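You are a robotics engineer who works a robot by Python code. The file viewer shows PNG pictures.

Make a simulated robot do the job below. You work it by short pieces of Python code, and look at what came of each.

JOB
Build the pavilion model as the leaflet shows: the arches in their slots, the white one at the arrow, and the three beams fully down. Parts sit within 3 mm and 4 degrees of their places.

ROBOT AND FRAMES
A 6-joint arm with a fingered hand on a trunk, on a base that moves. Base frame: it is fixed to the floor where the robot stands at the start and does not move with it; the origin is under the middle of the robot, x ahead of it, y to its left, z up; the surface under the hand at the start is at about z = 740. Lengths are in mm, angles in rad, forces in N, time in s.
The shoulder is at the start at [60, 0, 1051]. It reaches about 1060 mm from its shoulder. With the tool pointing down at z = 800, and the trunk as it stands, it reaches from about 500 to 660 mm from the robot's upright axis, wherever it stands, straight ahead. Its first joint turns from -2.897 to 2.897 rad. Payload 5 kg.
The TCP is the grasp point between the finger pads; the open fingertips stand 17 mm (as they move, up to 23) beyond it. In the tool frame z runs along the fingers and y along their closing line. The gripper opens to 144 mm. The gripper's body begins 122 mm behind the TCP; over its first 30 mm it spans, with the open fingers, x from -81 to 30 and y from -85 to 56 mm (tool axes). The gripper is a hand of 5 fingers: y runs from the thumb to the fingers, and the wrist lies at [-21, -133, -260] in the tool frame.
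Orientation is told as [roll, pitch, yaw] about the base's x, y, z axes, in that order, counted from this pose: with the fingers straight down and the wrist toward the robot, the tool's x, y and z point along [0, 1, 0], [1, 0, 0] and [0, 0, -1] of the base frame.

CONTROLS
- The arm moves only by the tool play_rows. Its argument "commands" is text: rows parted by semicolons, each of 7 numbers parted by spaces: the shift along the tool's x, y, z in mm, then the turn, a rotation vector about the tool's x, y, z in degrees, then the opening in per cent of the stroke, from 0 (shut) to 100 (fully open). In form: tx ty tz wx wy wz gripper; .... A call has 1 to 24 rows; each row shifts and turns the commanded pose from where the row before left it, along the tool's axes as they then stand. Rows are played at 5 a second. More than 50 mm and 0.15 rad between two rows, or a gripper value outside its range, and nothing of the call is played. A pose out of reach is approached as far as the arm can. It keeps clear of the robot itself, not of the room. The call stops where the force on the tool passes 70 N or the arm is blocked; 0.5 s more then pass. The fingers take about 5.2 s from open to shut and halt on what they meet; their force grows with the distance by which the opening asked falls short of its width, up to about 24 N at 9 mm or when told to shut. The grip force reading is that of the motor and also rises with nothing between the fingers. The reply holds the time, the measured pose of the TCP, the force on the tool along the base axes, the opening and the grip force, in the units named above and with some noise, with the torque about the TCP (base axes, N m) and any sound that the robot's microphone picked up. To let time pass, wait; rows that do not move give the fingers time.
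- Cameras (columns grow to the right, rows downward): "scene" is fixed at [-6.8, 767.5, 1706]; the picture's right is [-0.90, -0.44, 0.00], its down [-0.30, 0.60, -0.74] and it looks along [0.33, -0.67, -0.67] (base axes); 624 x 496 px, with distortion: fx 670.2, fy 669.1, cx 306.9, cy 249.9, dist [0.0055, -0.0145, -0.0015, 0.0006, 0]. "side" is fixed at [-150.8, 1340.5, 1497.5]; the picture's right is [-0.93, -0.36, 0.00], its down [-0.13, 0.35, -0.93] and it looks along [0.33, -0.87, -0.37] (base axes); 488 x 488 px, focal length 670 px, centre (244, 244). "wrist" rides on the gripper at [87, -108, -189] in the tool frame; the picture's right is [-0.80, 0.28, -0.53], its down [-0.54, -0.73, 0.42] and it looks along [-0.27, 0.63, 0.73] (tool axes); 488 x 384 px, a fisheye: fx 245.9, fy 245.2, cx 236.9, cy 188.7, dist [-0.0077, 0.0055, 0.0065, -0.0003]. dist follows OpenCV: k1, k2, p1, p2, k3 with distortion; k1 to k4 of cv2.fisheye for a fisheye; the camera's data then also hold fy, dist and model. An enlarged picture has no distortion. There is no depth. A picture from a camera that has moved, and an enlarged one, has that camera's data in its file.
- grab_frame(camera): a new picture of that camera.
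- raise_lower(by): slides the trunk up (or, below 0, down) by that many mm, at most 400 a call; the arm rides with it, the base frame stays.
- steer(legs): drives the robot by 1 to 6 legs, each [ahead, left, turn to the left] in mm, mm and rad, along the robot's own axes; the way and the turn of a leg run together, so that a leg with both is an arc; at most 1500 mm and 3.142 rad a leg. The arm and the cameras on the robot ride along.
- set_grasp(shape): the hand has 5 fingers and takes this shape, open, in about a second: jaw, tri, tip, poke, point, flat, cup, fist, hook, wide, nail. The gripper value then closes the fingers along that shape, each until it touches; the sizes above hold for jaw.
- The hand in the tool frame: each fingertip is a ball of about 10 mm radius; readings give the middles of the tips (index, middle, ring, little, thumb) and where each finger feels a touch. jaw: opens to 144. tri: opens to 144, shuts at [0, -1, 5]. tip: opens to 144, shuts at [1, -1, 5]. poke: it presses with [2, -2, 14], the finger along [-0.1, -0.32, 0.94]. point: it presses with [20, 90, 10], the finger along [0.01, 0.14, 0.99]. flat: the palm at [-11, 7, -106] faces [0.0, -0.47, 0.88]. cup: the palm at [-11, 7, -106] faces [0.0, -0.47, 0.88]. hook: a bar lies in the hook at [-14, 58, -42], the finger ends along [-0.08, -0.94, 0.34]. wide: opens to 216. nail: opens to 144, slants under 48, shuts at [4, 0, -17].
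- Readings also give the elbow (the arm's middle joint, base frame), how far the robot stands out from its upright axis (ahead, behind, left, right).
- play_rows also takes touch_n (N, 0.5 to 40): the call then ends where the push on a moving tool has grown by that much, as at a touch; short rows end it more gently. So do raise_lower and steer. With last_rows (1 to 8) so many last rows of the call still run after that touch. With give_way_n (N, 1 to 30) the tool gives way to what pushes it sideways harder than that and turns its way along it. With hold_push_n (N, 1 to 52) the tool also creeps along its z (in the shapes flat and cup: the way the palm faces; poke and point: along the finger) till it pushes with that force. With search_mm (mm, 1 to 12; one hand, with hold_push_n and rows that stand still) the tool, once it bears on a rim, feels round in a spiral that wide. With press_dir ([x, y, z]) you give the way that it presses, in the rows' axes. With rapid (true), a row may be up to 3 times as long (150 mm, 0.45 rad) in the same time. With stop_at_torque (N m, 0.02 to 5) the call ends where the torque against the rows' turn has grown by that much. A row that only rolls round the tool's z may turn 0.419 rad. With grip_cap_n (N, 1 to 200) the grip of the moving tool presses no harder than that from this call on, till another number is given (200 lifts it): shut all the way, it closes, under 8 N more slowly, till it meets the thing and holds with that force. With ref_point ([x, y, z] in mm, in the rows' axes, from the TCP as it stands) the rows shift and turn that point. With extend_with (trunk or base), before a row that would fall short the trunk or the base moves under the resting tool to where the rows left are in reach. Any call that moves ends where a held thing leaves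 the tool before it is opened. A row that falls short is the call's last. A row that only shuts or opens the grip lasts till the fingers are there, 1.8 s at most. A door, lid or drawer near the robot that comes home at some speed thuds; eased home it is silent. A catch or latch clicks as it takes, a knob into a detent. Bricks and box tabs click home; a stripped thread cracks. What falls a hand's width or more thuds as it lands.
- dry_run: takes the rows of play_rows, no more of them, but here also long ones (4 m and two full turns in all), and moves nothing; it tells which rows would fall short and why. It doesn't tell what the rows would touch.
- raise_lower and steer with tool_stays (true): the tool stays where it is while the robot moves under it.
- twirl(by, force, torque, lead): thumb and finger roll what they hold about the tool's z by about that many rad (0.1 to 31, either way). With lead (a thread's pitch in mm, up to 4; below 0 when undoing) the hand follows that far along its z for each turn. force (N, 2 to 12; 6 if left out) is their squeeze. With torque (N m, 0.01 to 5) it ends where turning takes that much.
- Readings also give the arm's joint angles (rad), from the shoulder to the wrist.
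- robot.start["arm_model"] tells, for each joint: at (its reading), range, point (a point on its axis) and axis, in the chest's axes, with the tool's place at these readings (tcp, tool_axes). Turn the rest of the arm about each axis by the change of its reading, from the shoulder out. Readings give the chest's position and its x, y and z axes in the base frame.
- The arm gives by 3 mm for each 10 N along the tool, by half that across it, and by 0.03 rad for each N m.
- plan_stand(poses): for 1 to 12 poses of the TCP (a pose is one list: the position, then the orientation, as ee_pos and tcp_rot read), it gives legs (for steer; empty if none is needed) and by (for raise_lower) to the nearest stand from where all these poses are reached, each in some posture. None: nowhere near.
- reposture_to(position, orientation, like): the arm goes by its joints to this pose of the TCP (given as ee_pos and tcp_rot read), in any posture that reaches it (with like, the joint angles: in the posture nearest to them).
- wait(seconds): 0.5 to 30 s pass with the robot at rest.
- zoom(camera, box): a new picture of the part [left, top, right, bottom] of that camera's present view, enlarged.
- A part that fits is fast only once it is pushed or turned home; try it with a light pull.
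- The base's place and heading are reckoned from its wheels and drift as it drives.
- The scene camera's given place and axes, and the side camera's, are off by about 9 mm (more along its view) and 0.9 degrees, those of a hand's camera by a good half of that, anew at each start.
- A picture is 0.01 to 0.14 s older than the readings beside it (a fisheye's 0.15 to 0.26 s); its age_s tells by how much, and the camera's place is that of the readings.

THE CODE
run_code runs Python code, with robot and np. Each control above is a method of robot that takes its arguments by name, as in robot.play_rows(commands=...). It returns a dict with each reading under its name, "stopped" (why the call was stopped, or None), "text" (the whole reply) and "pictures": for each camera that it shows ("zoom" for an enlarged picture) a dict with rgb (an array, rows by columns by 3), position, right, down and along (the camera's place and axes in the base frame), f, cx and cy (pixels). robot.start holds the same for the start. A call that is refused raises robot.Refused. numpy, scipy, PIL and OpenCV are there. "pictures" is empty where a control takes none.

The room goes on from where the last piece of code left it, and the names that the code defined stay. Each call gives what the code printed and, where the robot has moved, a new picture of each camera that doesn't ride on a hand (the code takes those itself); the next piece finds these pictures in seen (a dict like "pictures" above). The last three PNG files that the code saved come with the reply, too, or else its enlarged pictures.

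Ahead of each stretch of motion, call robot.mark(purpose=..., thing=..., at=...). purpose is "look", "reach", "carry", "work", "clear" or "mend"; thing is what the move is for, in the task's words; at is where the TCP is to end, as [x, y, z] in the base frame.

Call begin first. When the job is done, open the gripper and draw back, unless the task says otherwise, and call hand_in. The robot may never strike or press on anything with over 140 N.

Request:
begin()

```text
The code runs in /workdir/runs/start0.
t: 0.0
ee_pos: [308.9, -394.3, 1050.3]
tcp_rot: [-0.001, 0.001, -0.002]
wrist_force: [0.2, -0.4, 0.2]
wrist_torque: [-0.02, -0.01, 0.02]
gripper_width: 143.7
gripper_force: 0.1
shape: jaw
fingertips: [[8.5, 81.3, 4.9], [-15.7, 82.3, 5.9], [-39.3, 83.4, -0.1], [-61.0, 80.1, -26.4], [0.4, -82.9, 2.9]]
joint angles: [1.299, -0.028, 0.0, 1.925, 0.305, 1.356, -1.943]
elbow: [68.4, -27.6, 1404.7]
trunk travel left (down, up): [-460.0, 130.0]
robot x, y, heading: [-0.2, -2.9, -0.0]
stands out: [416.0, 319.0, 319.0, 483.0]
chest position: [0.4, 0.2, 1050.1]
chest axes: [[1.0, 0.0, 0.0], [0.0, 1.0, 0.0006], [0.0, -0.0006, 1.0]]
at 0 s; pictures: scene, side
```

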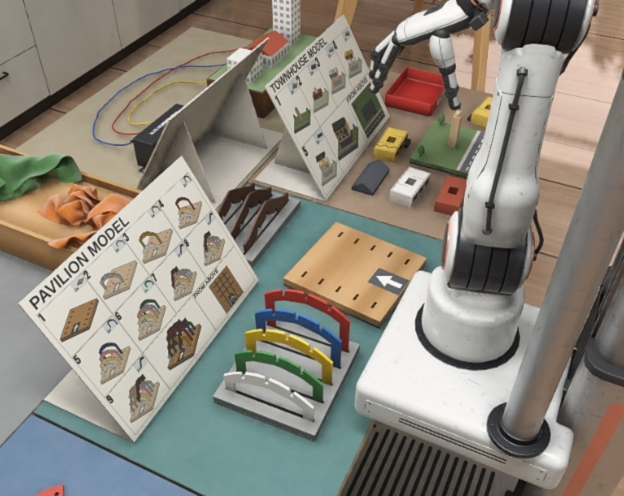

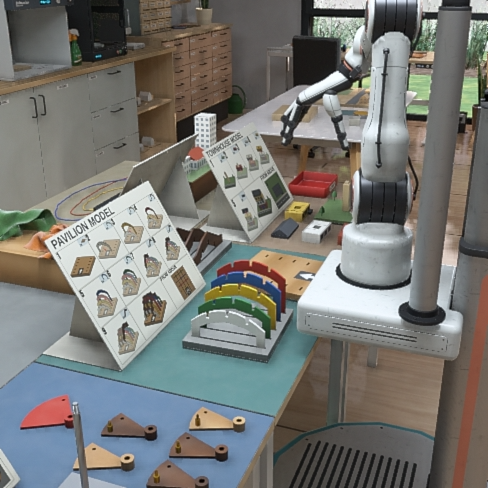

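```python
from PIL import Image
import cv2
def save(p,name):
    Image.fromarray(p['rgb']).save(name)
print(robot.start.keys())
print(robot.start['arm_model'])
for i,b in enumerate([[10,150,270,440],[60,170,200,310],[90,290,240,430]]):
    r=robot.zoom(camera='scene',box=b)
    p=r['pictures']['zoom']; print({k:(v if k!='rgb' else v.shape) for k,v in p.items()})
    save(p,f'z{i}.png')
```

```text
dict_keys(['stopped', 'text', 't', 'ee_pos', 'tcp_rot', 'wrist_force', 'wrist_torque', 'gripper_width', 'gripper_force', 'shape', 'fingertips', 'joint angles', 'elbow', 'trunk travel left (down, up)', 'robot x, y, heading', 'stands out', 'chest position', 'chest axes', 'pictures', 'arm_model'])
{'at': [1.2994, -0.02758, 0.0, 1.92527, 0.30491, 1.35664, -1.9429], 'range': [[-2.86234, 2.86234], [-1.46608, 2.05949], [0.0, 0.0], [0.03491, 2.56563], [-2.86234, 2.86234], [-2.86234, 2.86234], [-3.00197, 3.00197]], 'point': [[60.0, 0.5, -171.4], [60.0, 0.6, 0.2], [59.2, 3.5, 106.3], [67.8, -27.5, 354.9], [104.6, -159.4, 349.9], [175.4, -413.9, 260.5], [217.5, -414.0, 204.5]], 'axis': [[0.0, -0.0006, -1.0], [0.9634, 0.2681, -0.0001], [0.0, 0.0, 0.0], [0.9634, 0.2681, -0.0001], [0.2539, -0.9125, -0.3206], [0.9451, -0.3152, 0.0858], [0.6015, -0.0006, -0.7989]], 'slides': [False, False, False, False, False, False, False], 'tcp': [308.6, -392.8, 0.2], 'tool_axes': [[0.0004, 1.0, -0.0005], [1.0, -0.0004, -0.0004], [-0.0004, -0.0005, -1.0]]}
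{'position': array([  -6.8,  767.5, 1706. ]), 'right': array([-0.8968, -0.4425,  0.    ]), 'down': array([-0.2968,  0.6016, -0.7416]), 'along': array([ 0.3281, -0.665 , -0.6709]), 'f': 1144.5, 'cx': 544.1, 'cy': 170.7, 'age_s': 0.094, 'rgb': (497, 624, 3)}
{'position': array([  -6.8,  767.5, 1706. ]), 'right': array([-0.8968, -0.4425,  0.    ]), 'down': array([-0.2968,  0.6016, -0.7416]), 'along': array([ 0.3281, -0.665 , -0.6709]), 'f': 2373.1, 'cx': 938.4, 'cy': 282.9, 'age_s': 0.094, 'rgb': (497, 624, 3)}
{'position': array([  -6.8,  767.5, 1706. ]), 'right': array([-0.8968, -0.4425,  0.    ]), 'down': array([-0.2968,  0.6016, -0.7416]), 'along': array([ 0.3281, -0.665 , -0.6709]), 'f': 2369.0, 'cx': 813.9, 'cy': -142.1, 'age_s': 0.094, 'rgb': (497, 624, 3)}
at 0 s; pictures: z0.png, z1.png, z2.png
```

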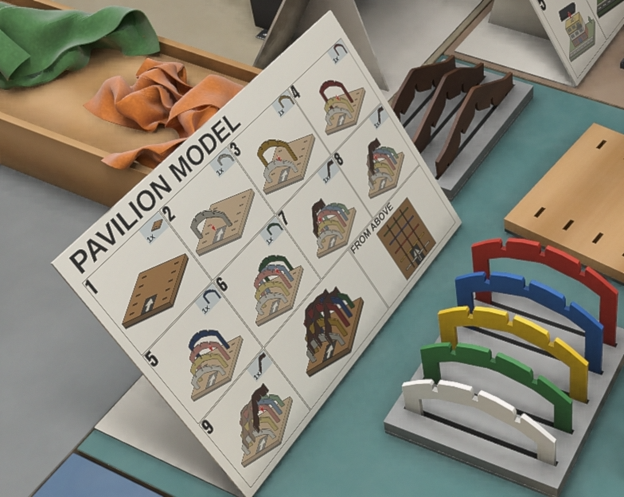

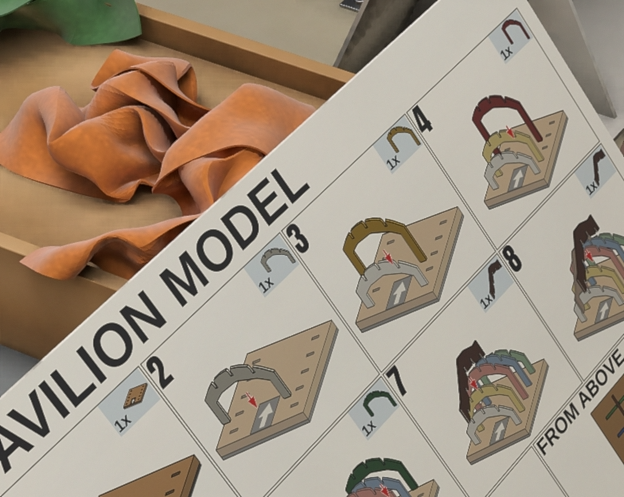

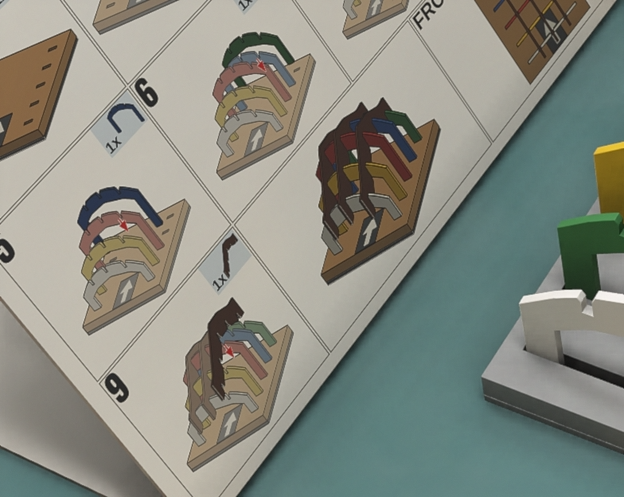

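```python
def mosaic(cam, box, S=6):
    # returns undistorted image at focal F=S*f0 ; dict like a picture
    W,H=(624,496) if cam=='scene' else (488,488)
    f0=670.0; c0=(306.9,249.9) if cam=='scene' else (244,244)
    F=f0*S
    l,t,r_,b=box
    ow,oh=int((r_-l)*S),int((b-t)*S)
    cx=(c0[0]-l)*S; cy=(c0[1]-t)*S
    acc=np.zeros((oh,ow,3),np.float32); wt=np.zeros((oh,ow),np.float32)
    tw,th=W/S,H/S
    xs=np.linspace(l,max(l,r_-tw),max(1,int(np.ceil((r_-l-tw)/(tw*0.85)))+1))
    ys=np.linspace(t,max(t,b-th),max(1,int(np.ceil((b-t-th)/(th*0.85)))+1))
    for x in xs:
        for y in ys:
            p=robot.zoom(camera=cam,box=[float(x),float(y),float(min(x+tw,W)),float(min(y+th,H))])['pictures']['zoom']
            s=F/p['f']
            M=np.array([[s,0,cx-s*p['cx']],[0,s,cy-s*p['cy']]])
            h,w=p['rgb'].shape[:2]
            m=np.minimum.outer(np.minimum(np.arange(h)+1,h-np.arange(h)),np.minimum(np.arange(w)+1,w-np.arange(w))).astype(np.float32)
            mm=cv2.warpAffine(m,M,(ow,oh))
            acc+=cv2.warpAffine(p['rgb'].astype(np.float32),M,(ow,oh),borderMode=cv2.BORDER_REPLICATE)*mm[...,None]; wt+=mm
    out=dict(p); out['rgb']=(acc/np.maximum(wt,1e-6)[...,None]).astype(np.uint8); out['f']=F; out['cx']=cx; out['cy']=cy
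    return out
L=mosaic('scene',[10,150,270,445])
save(L,'L.png'); print(L['rgb'].shape)
```

```text
(1770, 1560, 3)
at 0 s; pictures: L.png
```

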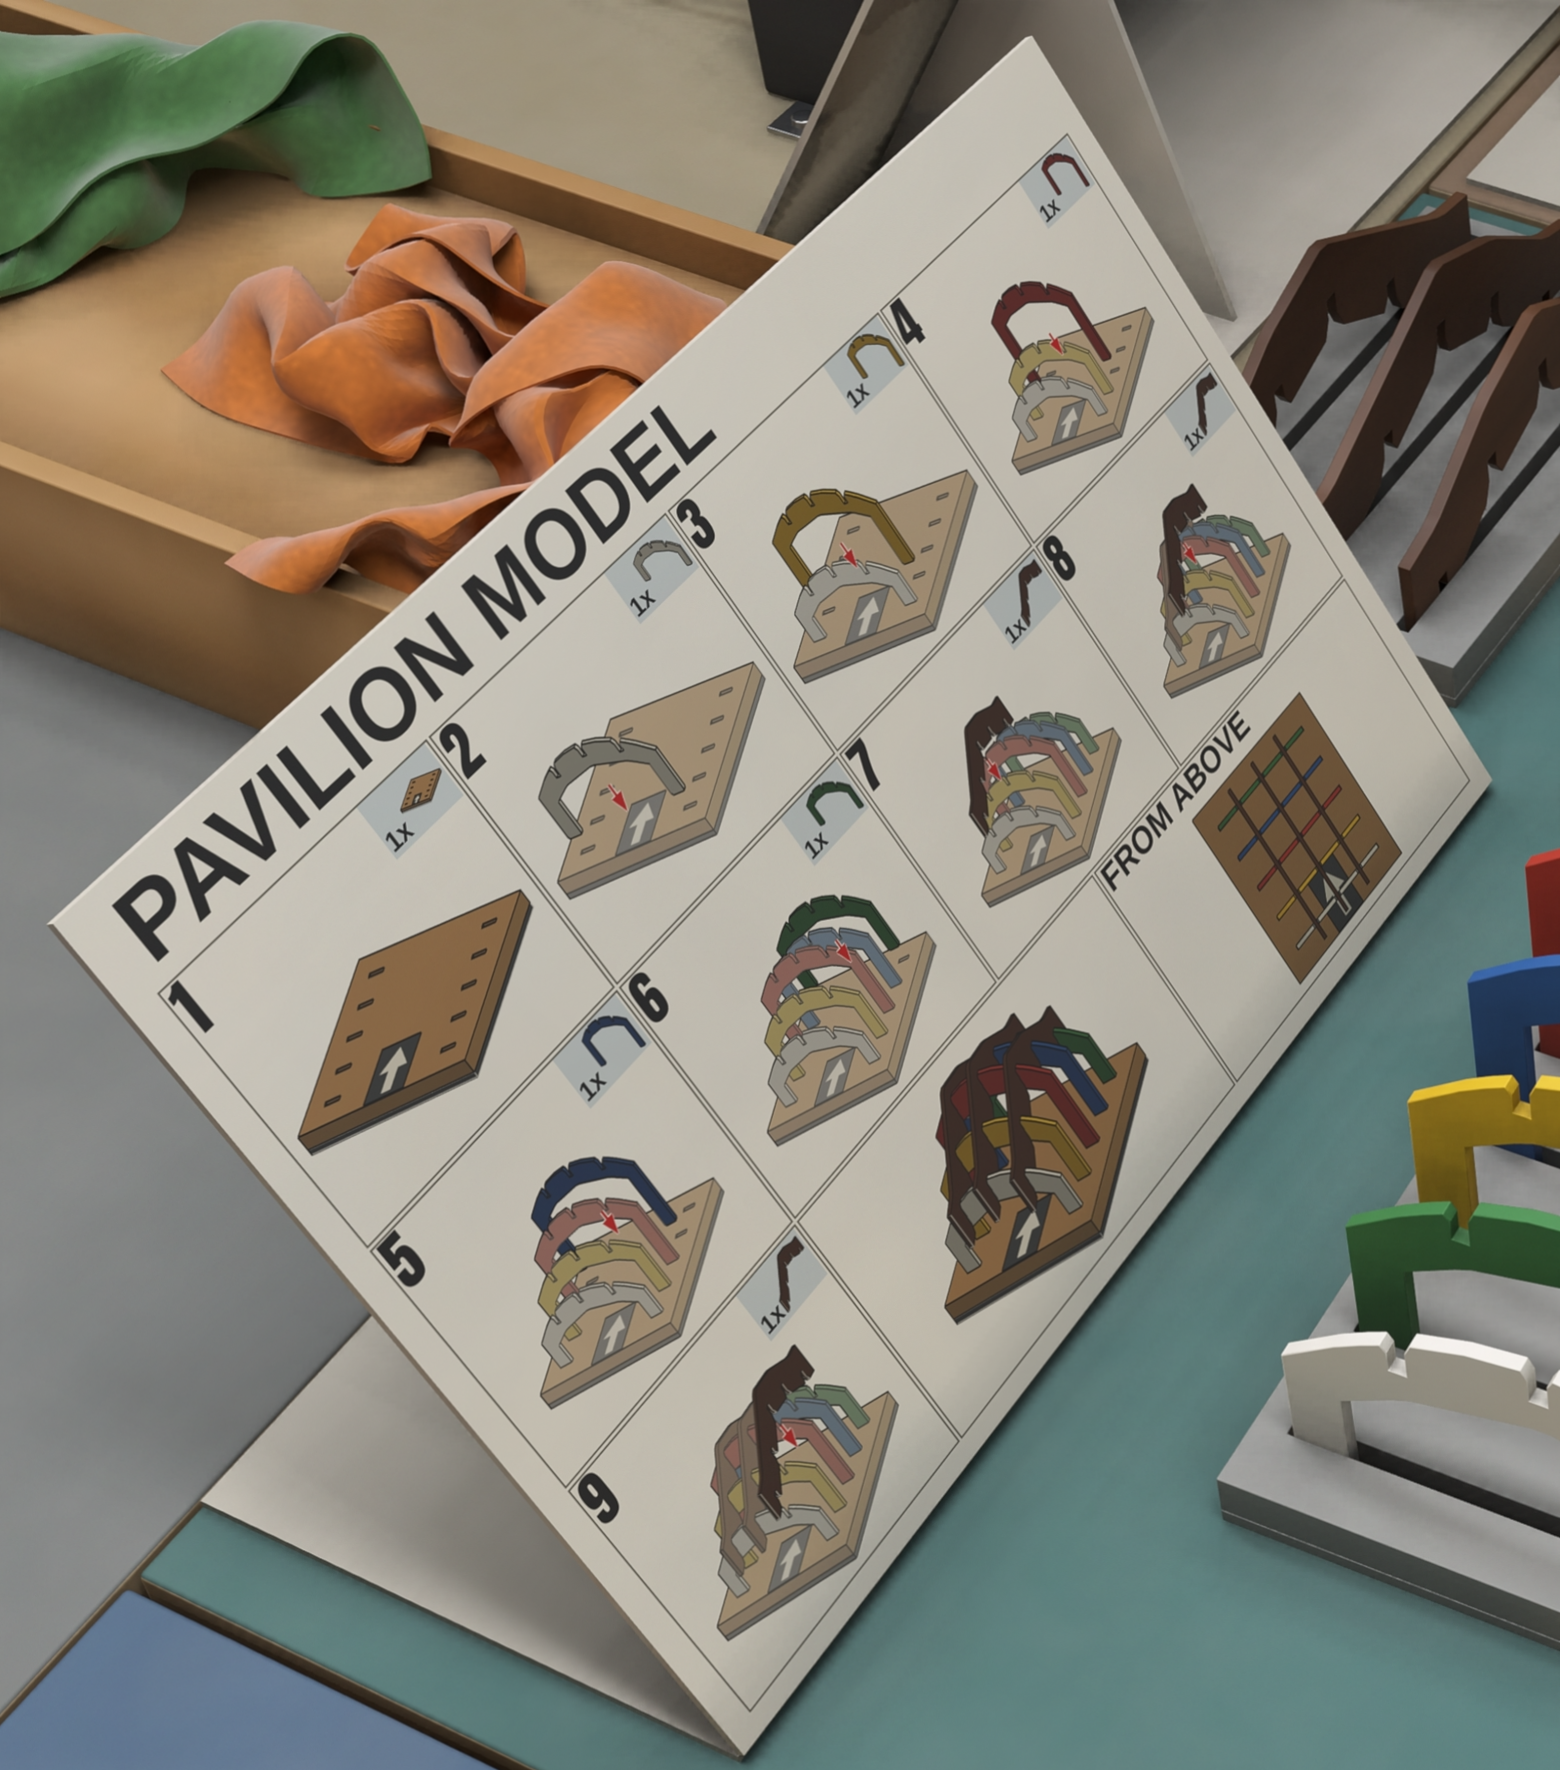

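```python
src=np.float32([[55,925],[1032,38],[1491,780],[745,1755]])
dst=np.float32([[0,0],[1900,0],[1900,1400],[0,1400]])
Image.fromarray(cv2.warpPerspective(L['rgb'],cv2.getPerspectiveTransform(src,dst),(1900,1400),flags=cv2.INTER_CUBIC)).save('Lr.png')
A0=mosaic('scene',[195,170,445,450]); save(A0,'A0.png')
B0=mosaic('side',[165,210,335,375]); save(B0,'B0.png')
```

```text
at 0 s; pictures: Lr.png, A0.png, B0.png
```

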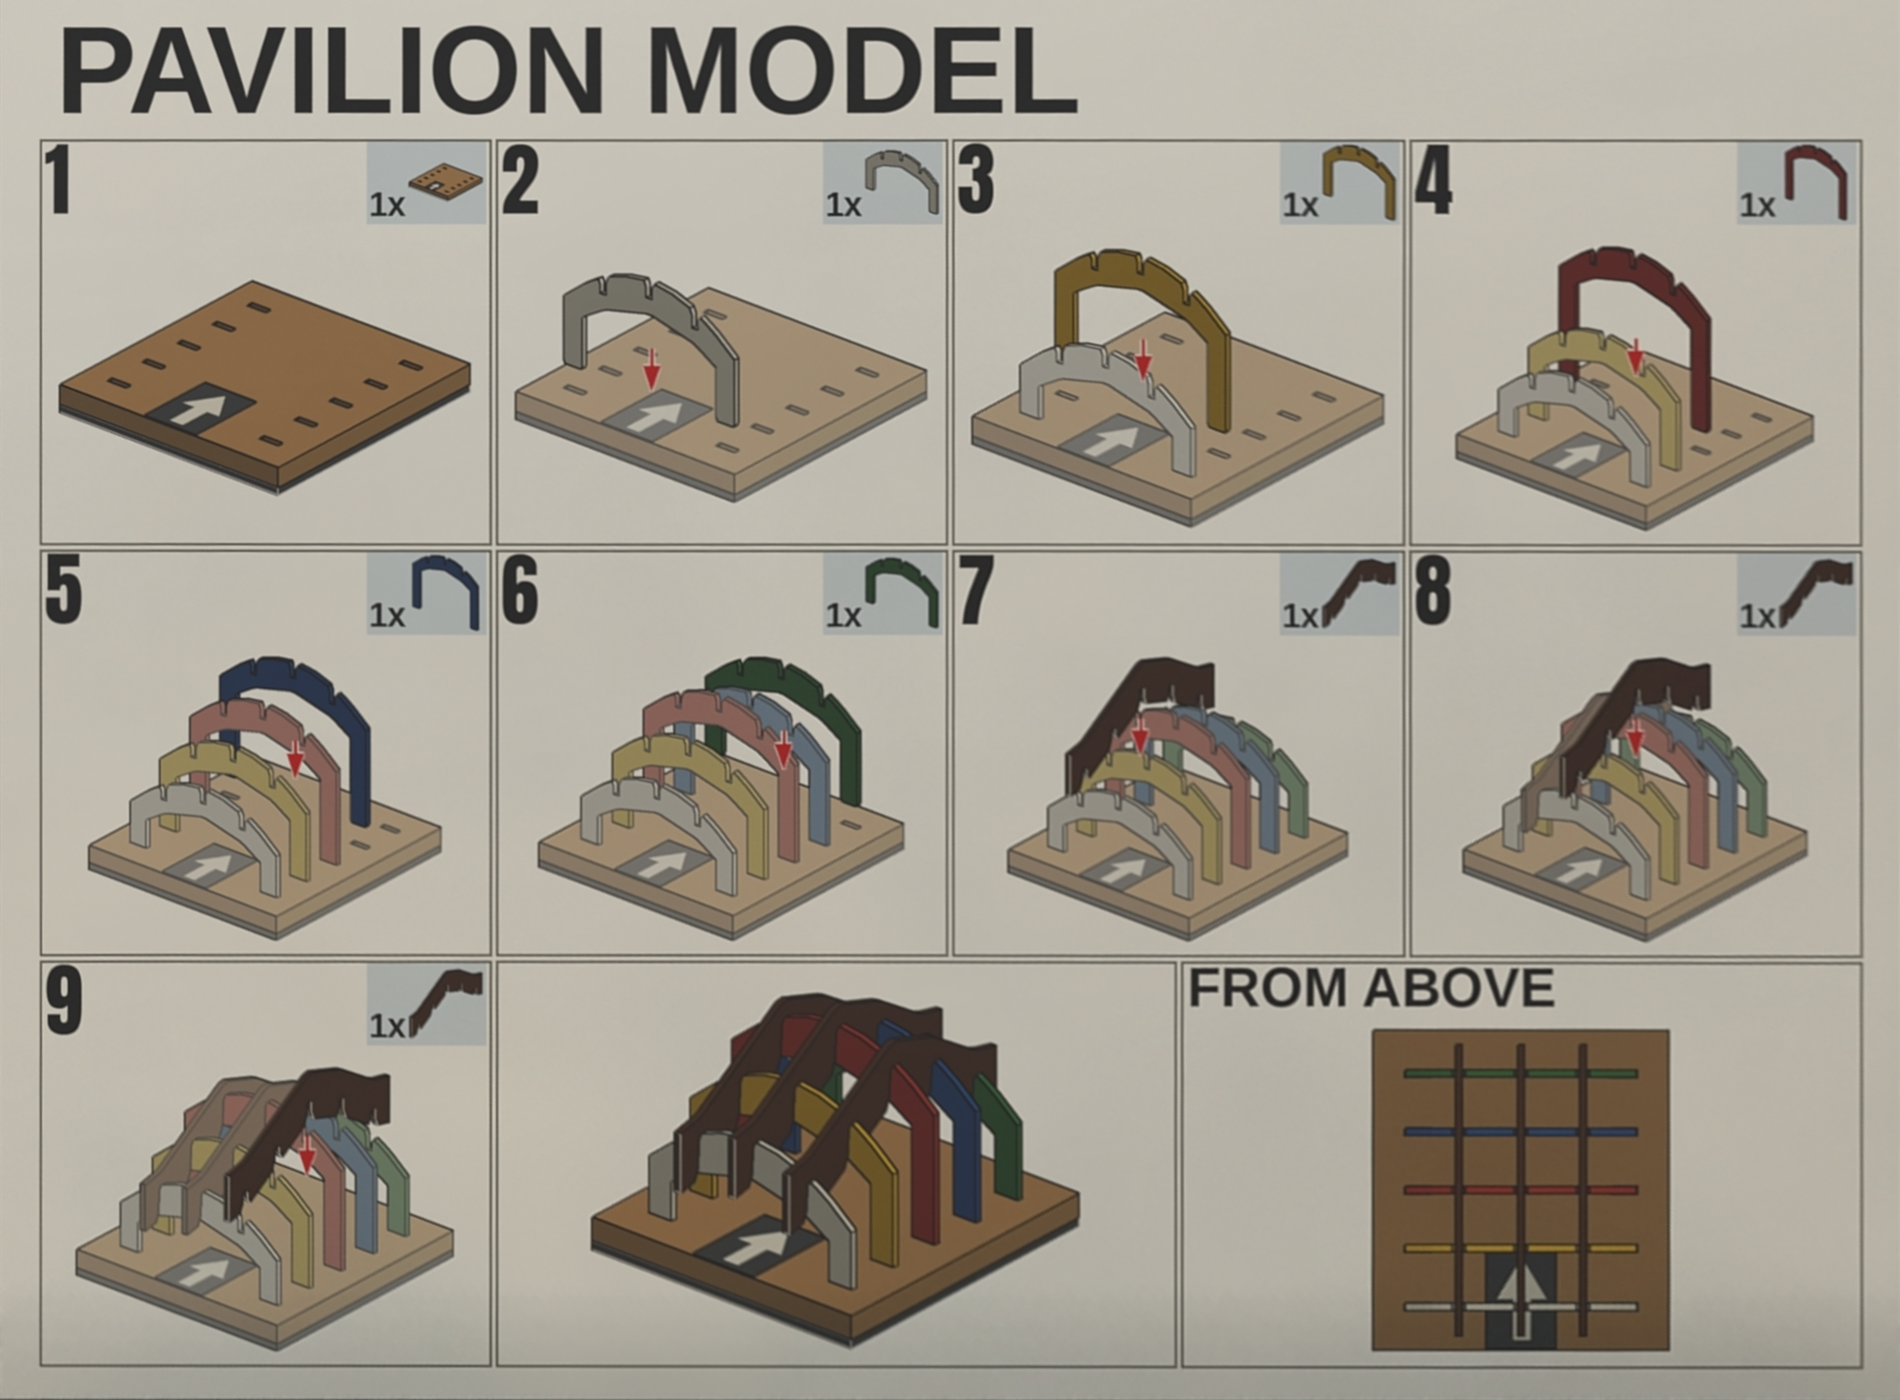

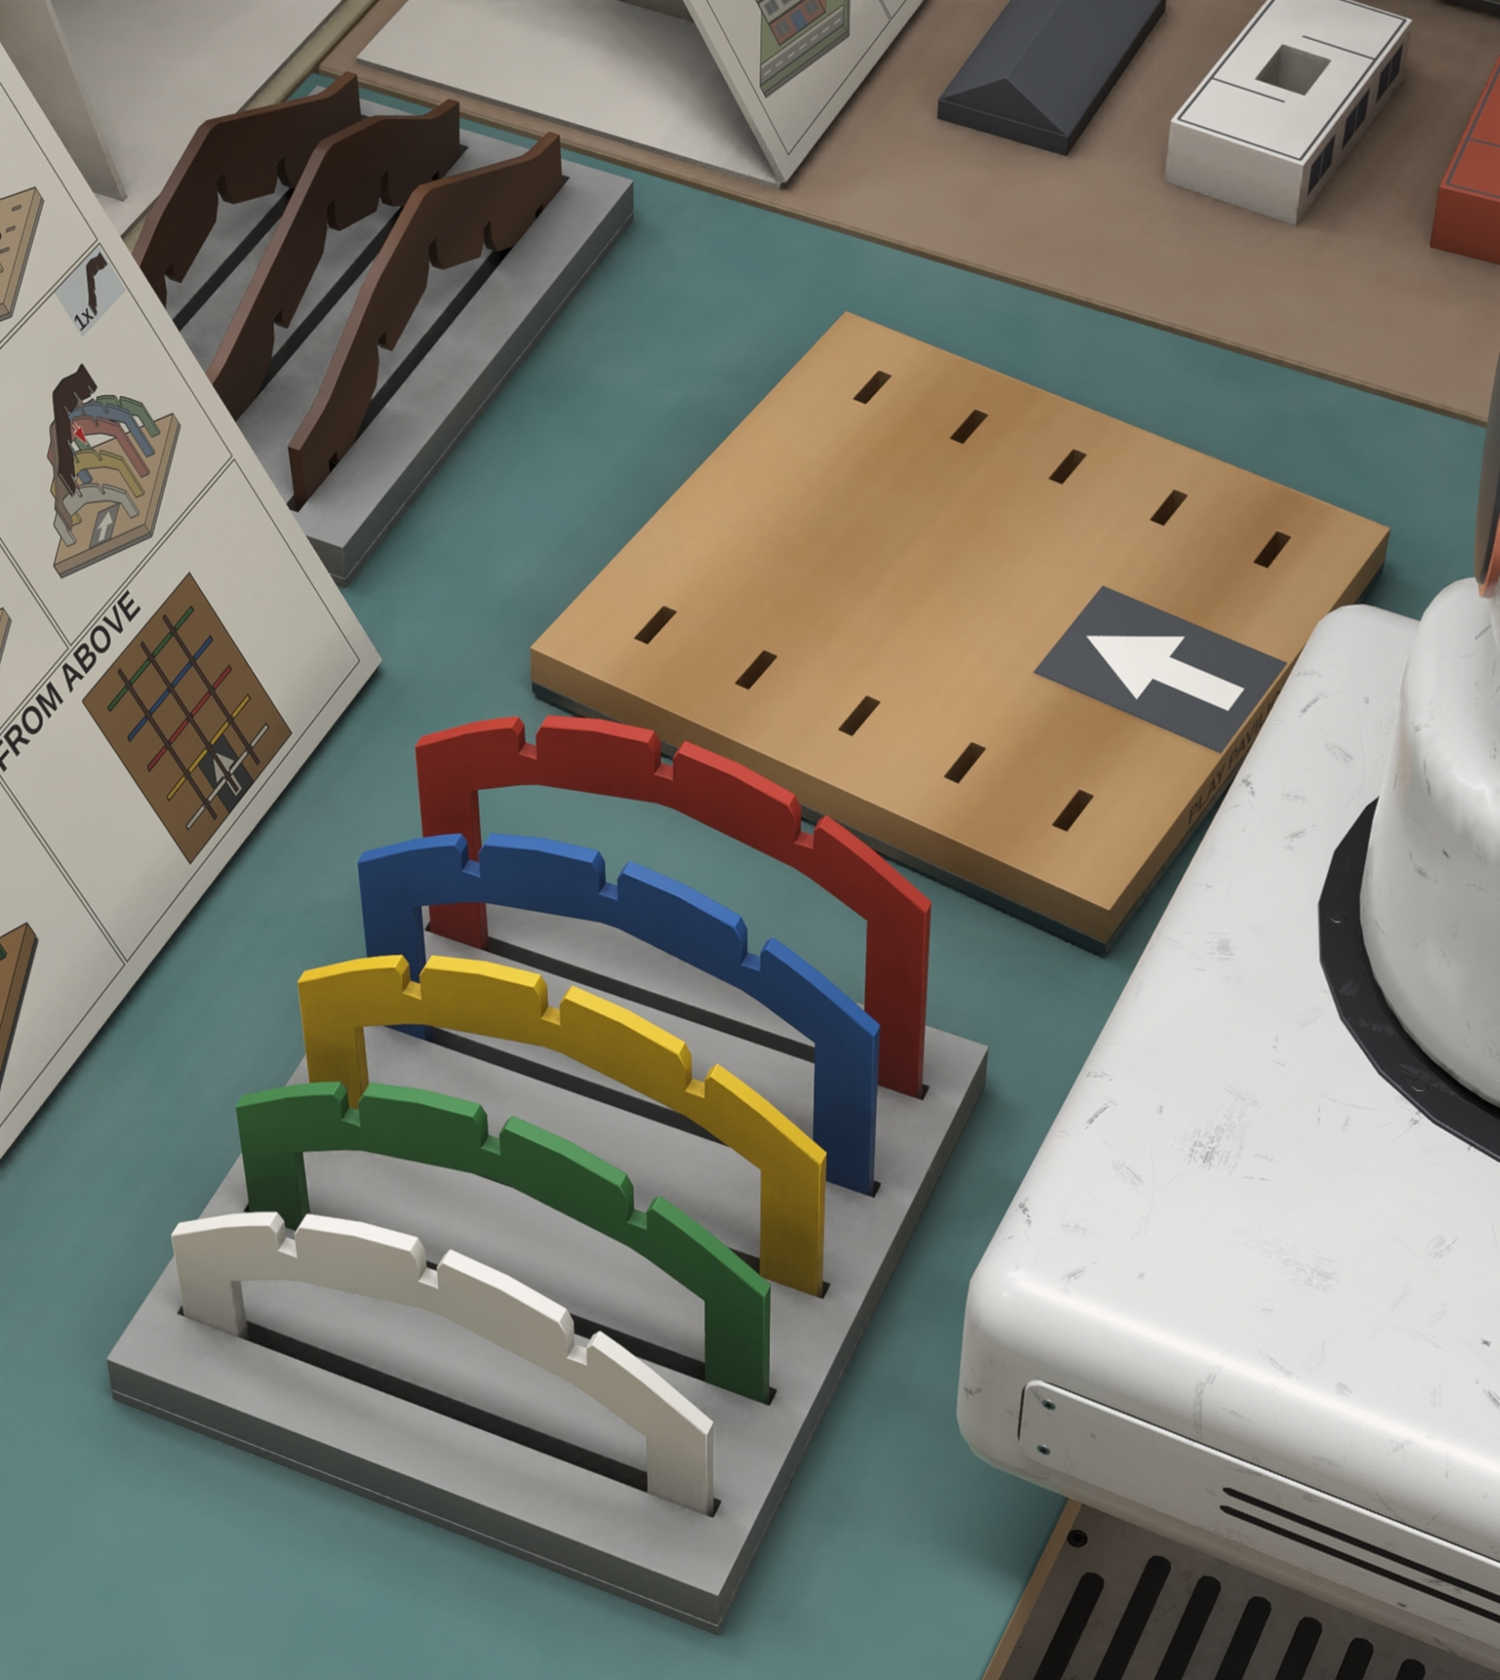

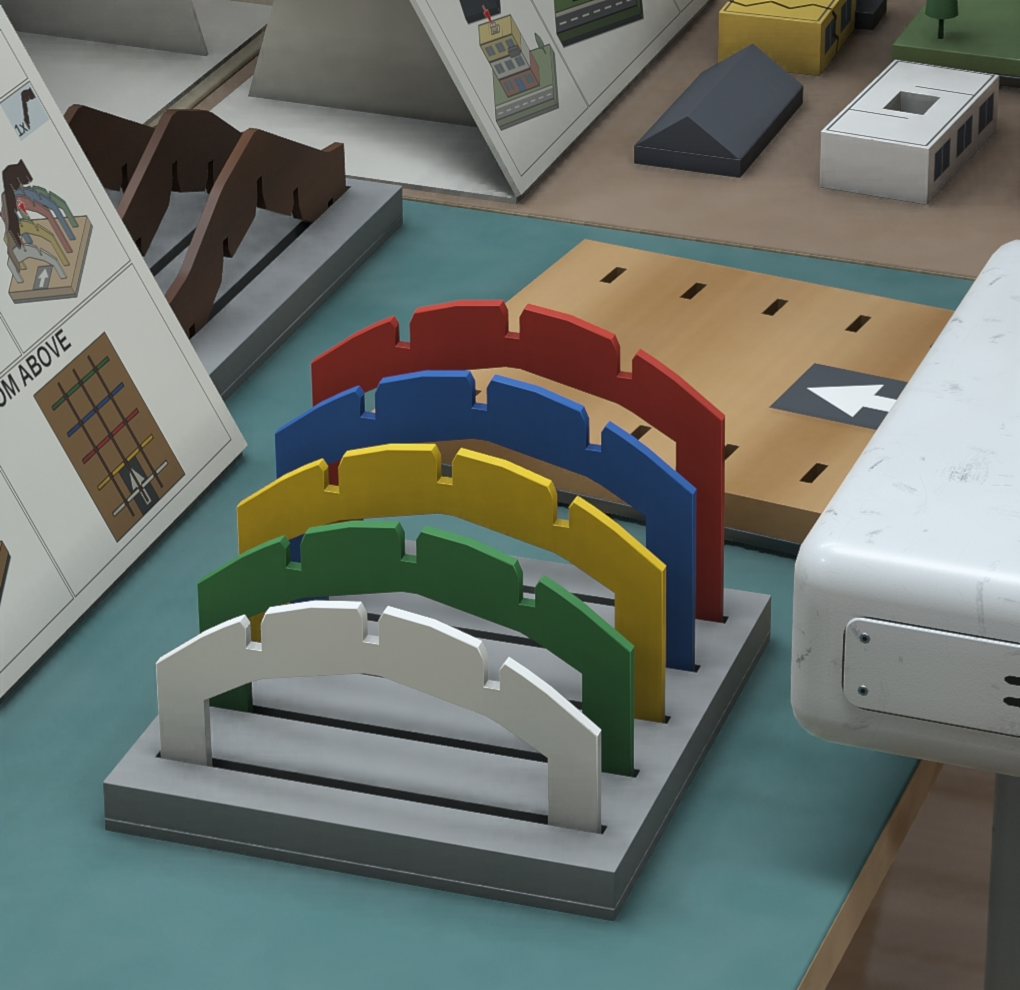

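```python
def ray(p,u,v):
    d=p['along']+p['right']*(u-p['cx'])/p['f']+p['down']*(v-p['cy'])/p['f']
    return np.array(p['position'],float), d/np.linalg.norm(d)
def onz(p,u,v,z):
    o,d=ray(p,u,v); return o+d*(z-o[2])/d[2]
def tri(rs):
    A=np.zeros((3,3));b=np.zeros(3)
    for o,d in rs:
        P=np.eye(3)-np.outer(d,d);A+=P;b+=P@o
    x=np.linalg.solve(A,b)
    return x,[round(float(np.linalg.norm(np.cross(x-o,d))),1) for o,d in rs]
np.set_printoptions(precision=2,suppress=True,linewidth=160)
pairs={'rackFL':((108,1358),(104,783)),'rackNL':((719,1595),(615,872)),'rackNR':((988,1047),(771,595)),'plateFR':((846,312),(585,239)),
's5R':((872,387),(613,275)),'s2R':((1168,507),(858,323)),'s1L':((1072,811),(814,473)),'brackNR':((633,181),(402,186)),
'whiteN':((710,1428),(599,737)),'whiteF':((172,1234),(156,662)),'redN':((928,911),(723,420)),'redF':((416,745),(311,362)),'beam1end':((559,135),(343,144))}
for k,(a,b) in pairs.items():
    print(k,*tri([ray(A0,*a),ray(B0,*b)]))
for k,a in {'leafR':(381,665),'rackNLb':(719,1632),'plateNLb':(1105,957),'plateFLb':(533,695),'brackNLb':(345,587),'brackNRb':(633,215),'edge':(1070,1500),'edge2':(982,1678)}.items(): print(k,onz(A0,*a,740))
r=robot.grab_frame(camera='wrist'); W0=r['pictures']['wrist']; print({k:(v if k!='rgb' else v.shape) for k,v in W0.items()})
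Image.fromarray(W0['rgb']).resize((976,768),Image.BICUBIC).save('w.png')
HA0=mosaic('scene',[355,0,500,125]); save(HA0,'HA0.png')
HB0=mosaic('side',[270,30,385,165]); save(HB0,'HB0.png')
```

```text
rackFL [412.04 246.71 788.32] [9.2, 9.2]
rackNL [229.09 237.58 786.29] [10.8, 10.8]
rackNR [234.98  42.58 794.09] [11.8, 11.8]
plateFR [ 402.61 -224.23  811.92] [11.5, 11.5]
s5R [ 379.16 -194.26  809.8 ] [11.5, 11.5]
s2R [ 266.84 -185.74  807.24] [12.7, 12.7]
s1L [245.72 -49.06 801.71] [12.2, 12.2]
brackNR [ 503.13 -257.96  810.96] [10.7, 10.7]
whiteN [242.75 215.55 823.48] [10.7, 10.7]
whiteF [399.33 228.   828.81] [9.1, 9.1]
redN [245.82  72.31 878.08] [11.0, 11.0]
redF [402.07  82.48 881.19] [9.4, 9.4]
beam1end [ 525.82 -243.62  833.9 ] [10.2, 10.2]
leafR [512.66 -61.67 740.  ]
rackNLb [247.28 223.29 740.  ]
plateNLb [242.79 -48.64 740.  ]
plateFLb [459.51 -71.85 740.  ]
brackNLb [542.76 -89.73 740.  ]
brackNRb [ 546.27 -319.95  740.  ]
edge [177.4  142.21 740.  ]
edge2 [177.64 204.57 740.  ]
{'position': array([ 202.3, -306.6, 1239.5]), 'right': array([ 0.28, -0.8 ,  0.53]), 'down': array([-0.73, -0.54, -0.42]), 'along': array([ 0.63, -0.27, -0.73]), 'f': 245.9, 'cx': 236.9, 'cy': 188.7, 'fy': 245.2, 'dist': array([-0.01,  0.01,  0.01, -0.  ]), 'model': 'fisheye', 'age_s': 0.244, 'rgb': (384, 488, 3)}
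at 0 s; pictures: w.png, HA0.png, HB0.png
```

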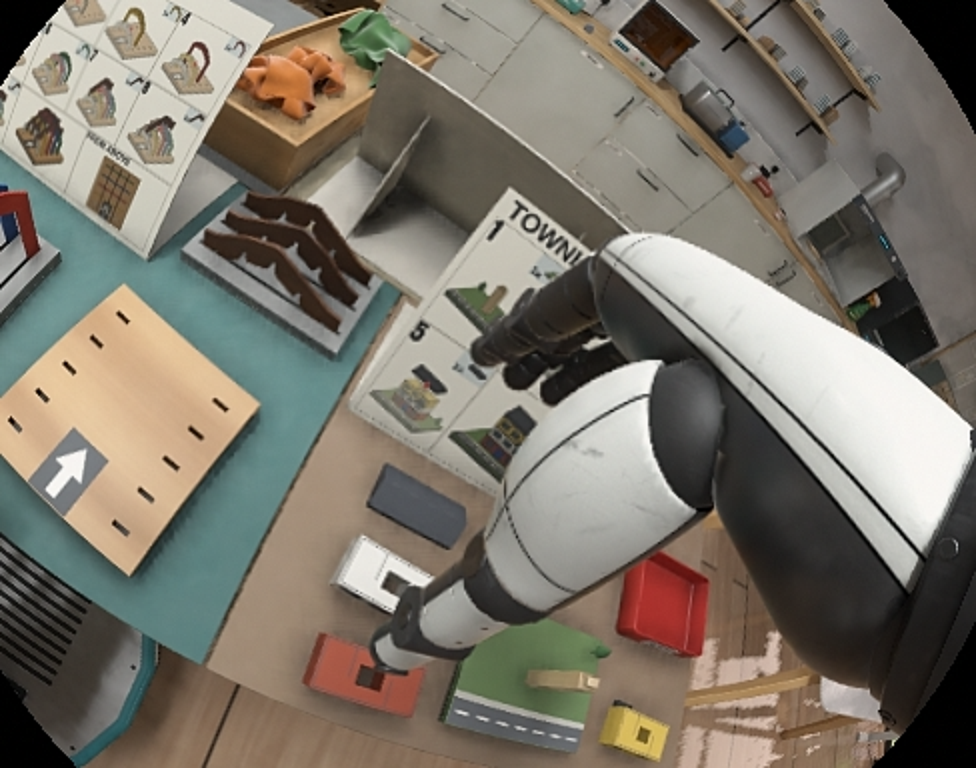

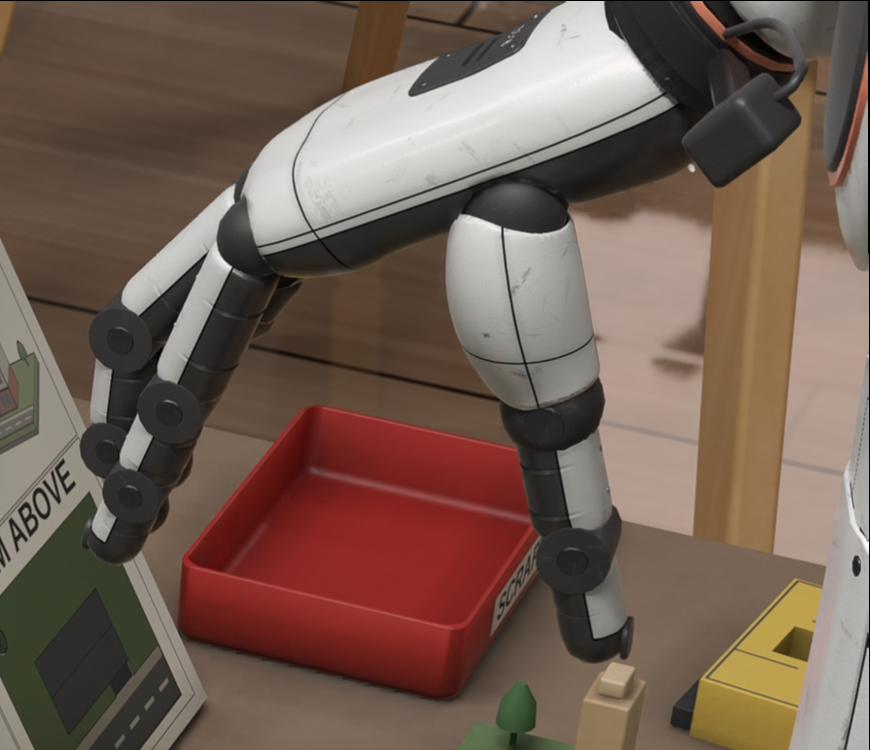

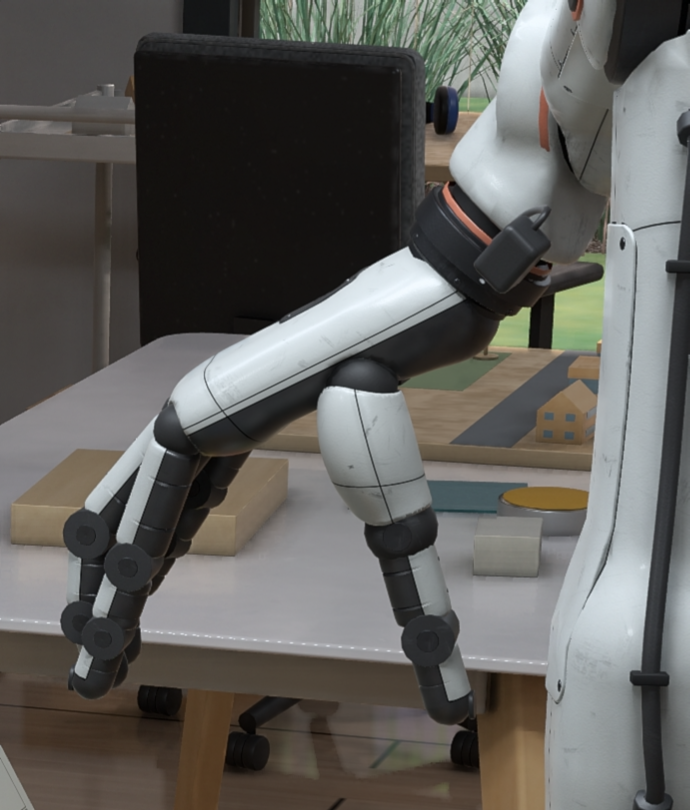

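```python
def info(p): return {k:(v if k!='rgb' else v.shape) for k,v in p.items()}
np.set_printoptions(precision=4)
r=robot.zoom(camera='wrist',box=[0,135,140,295]); WZ1=r['pictures']['zoom']; print(info(WZ1)); print(r.keys()); print(r['text'])
WZ2=robot.zoom(camera='wrist',box=[85,88,200,182])['pictures']['zoom']; print(info(WZ2))
print(info(W0))
def save2(p,name,s=2):
    h,w=p['rgb'].shape[:2]
    M=np.array([[s,0,0],[0,s,0]],float)
    Image.fromarray(cv2.warpAffine(p['rgb'],M,(int(w*s),int(h*s)),flags=cv2.INTER_CUBIC)).save(name)
save2(WZ1,'a.png');save2(WZ2,'b.png')
```

```text
{'position': array([ 202.3, -306.6, 1239.5]), 'right': array([ 0.2834, -0.7971,  0.5333]), 'down': array([-0.7268, -0.5413, -0.4228]), 'along': array([ 0.6257, -0.2677, -0.7328]), 'f': 416.9, 'cx': 662.2, 'cy': 164.4, 'age_s': 0.244, 'rgb': (488, 488, 3)}
dict_keys(['stopped', 'text', '1.70 times; it has an f, cx and cy of its own', 'pictures'])
1.70 times; it has an f, cx and cy of its own
{'position': array([ 202.3, -306.6, 1239.5]), 'right': array([ 0.2834, -0.7971,  0.5333]), 'down': array([-0.7268, -0.5413, -0.4228]), 'along': array([ 0.6257, -0.2677, -0.7328]), 'f': 795.6, 'cx': 608.2, 'cy': 457.1, 'age_s': 0.244, 'rgb': (488, 488, 3)}
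{'position': array([ 202.3, -306.6, 1239.5]), 'right': array([ 0.2834, -0.7971,  0.5333]), 'down': array([-0.7268, -0.5413, -0.4228]), 'along': array([ 0.6257, -0.2677, -0.7328]), 'f': 245.9, 'cx': 236.9, 'cy': 188.7, 'fy': 245.2, 'dist': array([-0.0077,  0.0055,  0.0065, -0.0003]), 'model': 'fisheye', 'age_s': 0.244, 'rgb': (384, 488, 3)}
at 0 s; pictures: a.png, b.png
```

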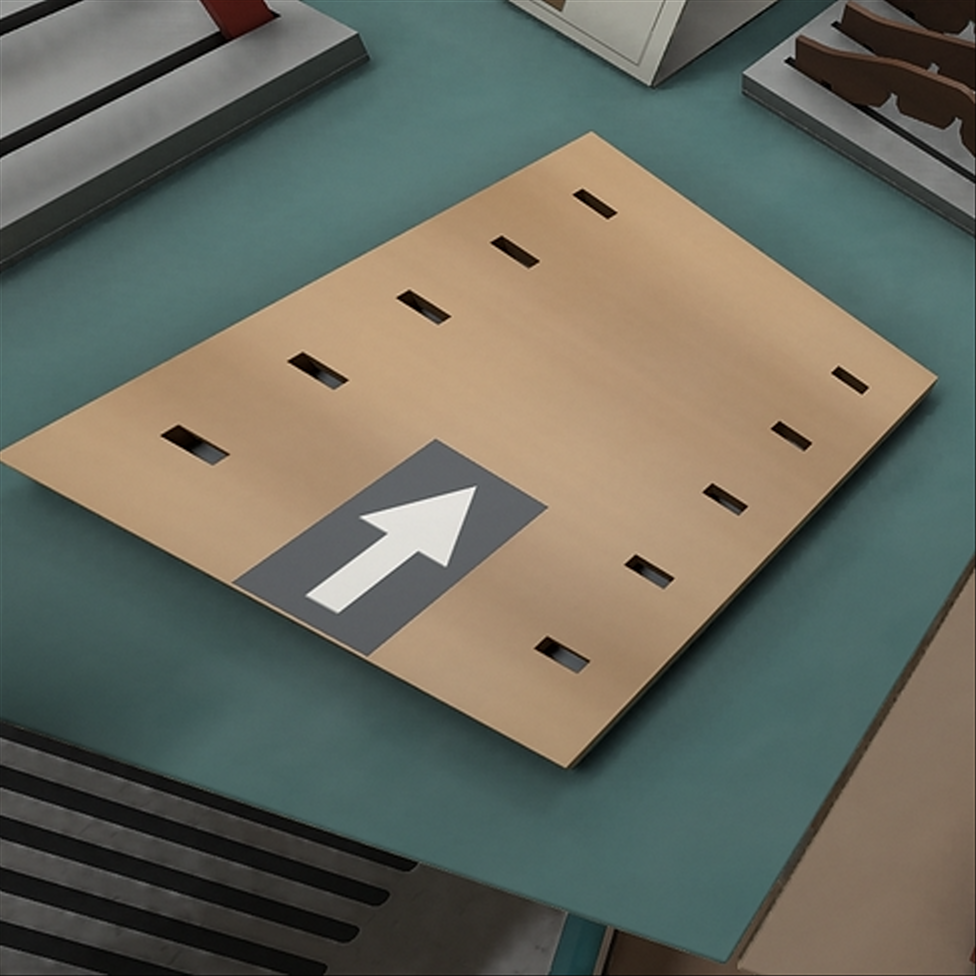

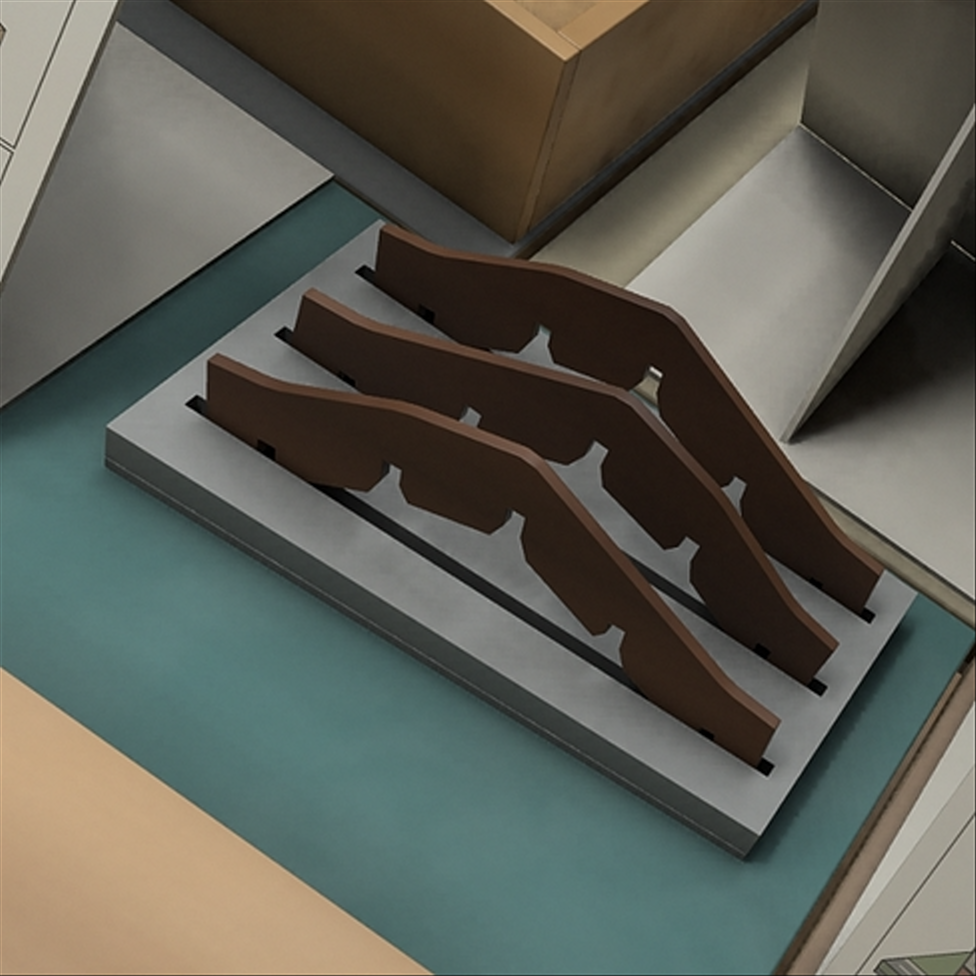

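```python
from scipy.spatial.transform import Rotation as Rot
from scipy.optimize import least_squares
def camR(p):
    M=np.array([p['right'],p['down'],p['along']],float).T
    U,_,Vt=np.linalg.svd(M); return U@Vt
KD=np.array([-0.0077,0.0055,0.0065,-0.0003])
def fish(dc):
    dc=np.atleast_2d(dc); r=np.hypot(dc[:,0],dc[:,1]); th=np.arctan2(r,dc[:,2])
    td=th*(1+KD[0]*th**2+KD[1]*th**4+KD[2]*th**6+KD[3]*th**8); r=np.maximum(r,1e-9)
    return np.c_[236.9+245.9*td*dc[:,0]/r,188.7+245.2*td*dc[:,1]/r]
def topix(cam,dc):
    dc=np.atleast_2d(dc)
    if cam=='wrist': return fish(dc)
    if cam=='scene': return np.c_[306.9+670.2*dc[:,0]/dc[:,2],249.9+669.1*dc[:,1]/dc[:,2]]
    return np.c_[244+670*dc[:,0]/dc[:,2],244+670*dc[:,1]/dc[:,2]]
def view(cam,target,F,w=1000,h=900,up=(0,0,1),tile=None):
    g=robot.grab_frame(camera=cam)['pictures'][cam]
    H_,W_=g['rgb'].shape[:2]
    Rc=camR(g); o=np.array(g['position'],float)
    a=np.array(target,float)-o; a/=np.linalg.norm(a)
    rt=np.cross(a,np.array(up,float)); rt/=np.linalg.norm(rt); dn=np.cross(a,rt)
    Rv=np.array([rt,dn,a]).T; Rcv=Rc.T@Rv
    Kv=np.array([[F,0,w/2],[0,F,h/2],[0,0,1]])
    tile=tile or (300 if cam=='wrist' else 400)
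    nx,ny=int(np.ceil(w/tile)),int(np.ceil(h/tile))
    acc=np.zeros((h,w,3),np.float32); wt=np.zeros((h,w),np.float32); P=[];Q=[]
    for i in range(nx):
        for j in range(ny):
            us=np.linspace(i*w/nx-6,(i+1)*w/nx+6,4); vs=np.linspace(j*h/ny-6,(j+1)*h/ny+6,4)
            G=np.array([[u,v,1] for u in us for v in vs])@np.linalg.inv(Kv).T@Rcv.T
            px=topix(cam,G); l,t=np.maximum(px.min(0),0); r_,b=np.minimum(px.max(0),[W_,H_])
            if r_-l<8 or b-t<8: continue
            try: p=robot.zoom(camera=cam,box=[float(l),float(t),float(r_),float(b)])['pictures']['zoom']
            except robot.Refused as e: continue
            P.append(p['position']);Q.append(camR(p))
            Kz=np.array([[p['f'],0,p['cx']-.5],[0,p['f'],p['cy']-.5],[0,0,1]])
            Hm=Kz@Rcv@np.linalg.inv(Kv)
            hh,ww=p['rgb'].shape[:2]
            m=np.minimum.outer(np.minimum(np.arange(hh),hh-1-np.arange(hh)),np.minimum(np.arange(ww),ww-1-np.arange(ww))).astype(np.float32)**2
            m*=cv2.erode((p['rgb'].max(2)>0).astype(np.float32),np.ones((3,3)))+1e-4
            fl=cv2.WARP_INVERSE_MAP
            mm=cv2.warpPerspective(m,Hm,(w,h),flags=fl|cv2.INTER_LINEAR)*(p['f']/1000)**2
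            acc+=cv2.warpPerspective(p['rgb'].astype(np.float32),Hm,(w,h),flags=fl|cv2.INTER_CUBIC,borderMode=cv2.BORDER_REPLICATE)*mm[...,None]; wt+=mm
    Rc2=Rot.from_matrix(np.array(Q)).mean().as_matrix(); Rv=Rc2@Rcv
    return dict(cam=cam,rgb=np.clip(acc/np.maximum(wt,1e-9)[...,None],0,255).astype(np.uint8),position=np.mean(P,0),right=Rv[:,0],down=Rv[:,1],along=Rv[:,2],f=F,cx=w/2,cy=h/2,Rc=Rc2,Rcv=Rcv,sd=np.std(P,0))
import time
t=time.time()
V0p=view('wrist',[350,-130,760],1400,1000,1000,up=(1,0,0)); save(V0p,'a.png')
V0b=view('wrist',[600,-200,790],1600,900,700); save(V0b,'b.png')
print(time.time()-t, V0p['sd'])
for p,c in((A0,'scene'),(B0,'side'),(HA0,'scene'),(HB0,'side'),(L,'scene')): p.update(cam=c,Rc=camR(p),Rcv=np.eye(3))
```

```text
21.95632290840149 [0. 0. 0.]
at 0 s; pictures: a.png, b.png
```

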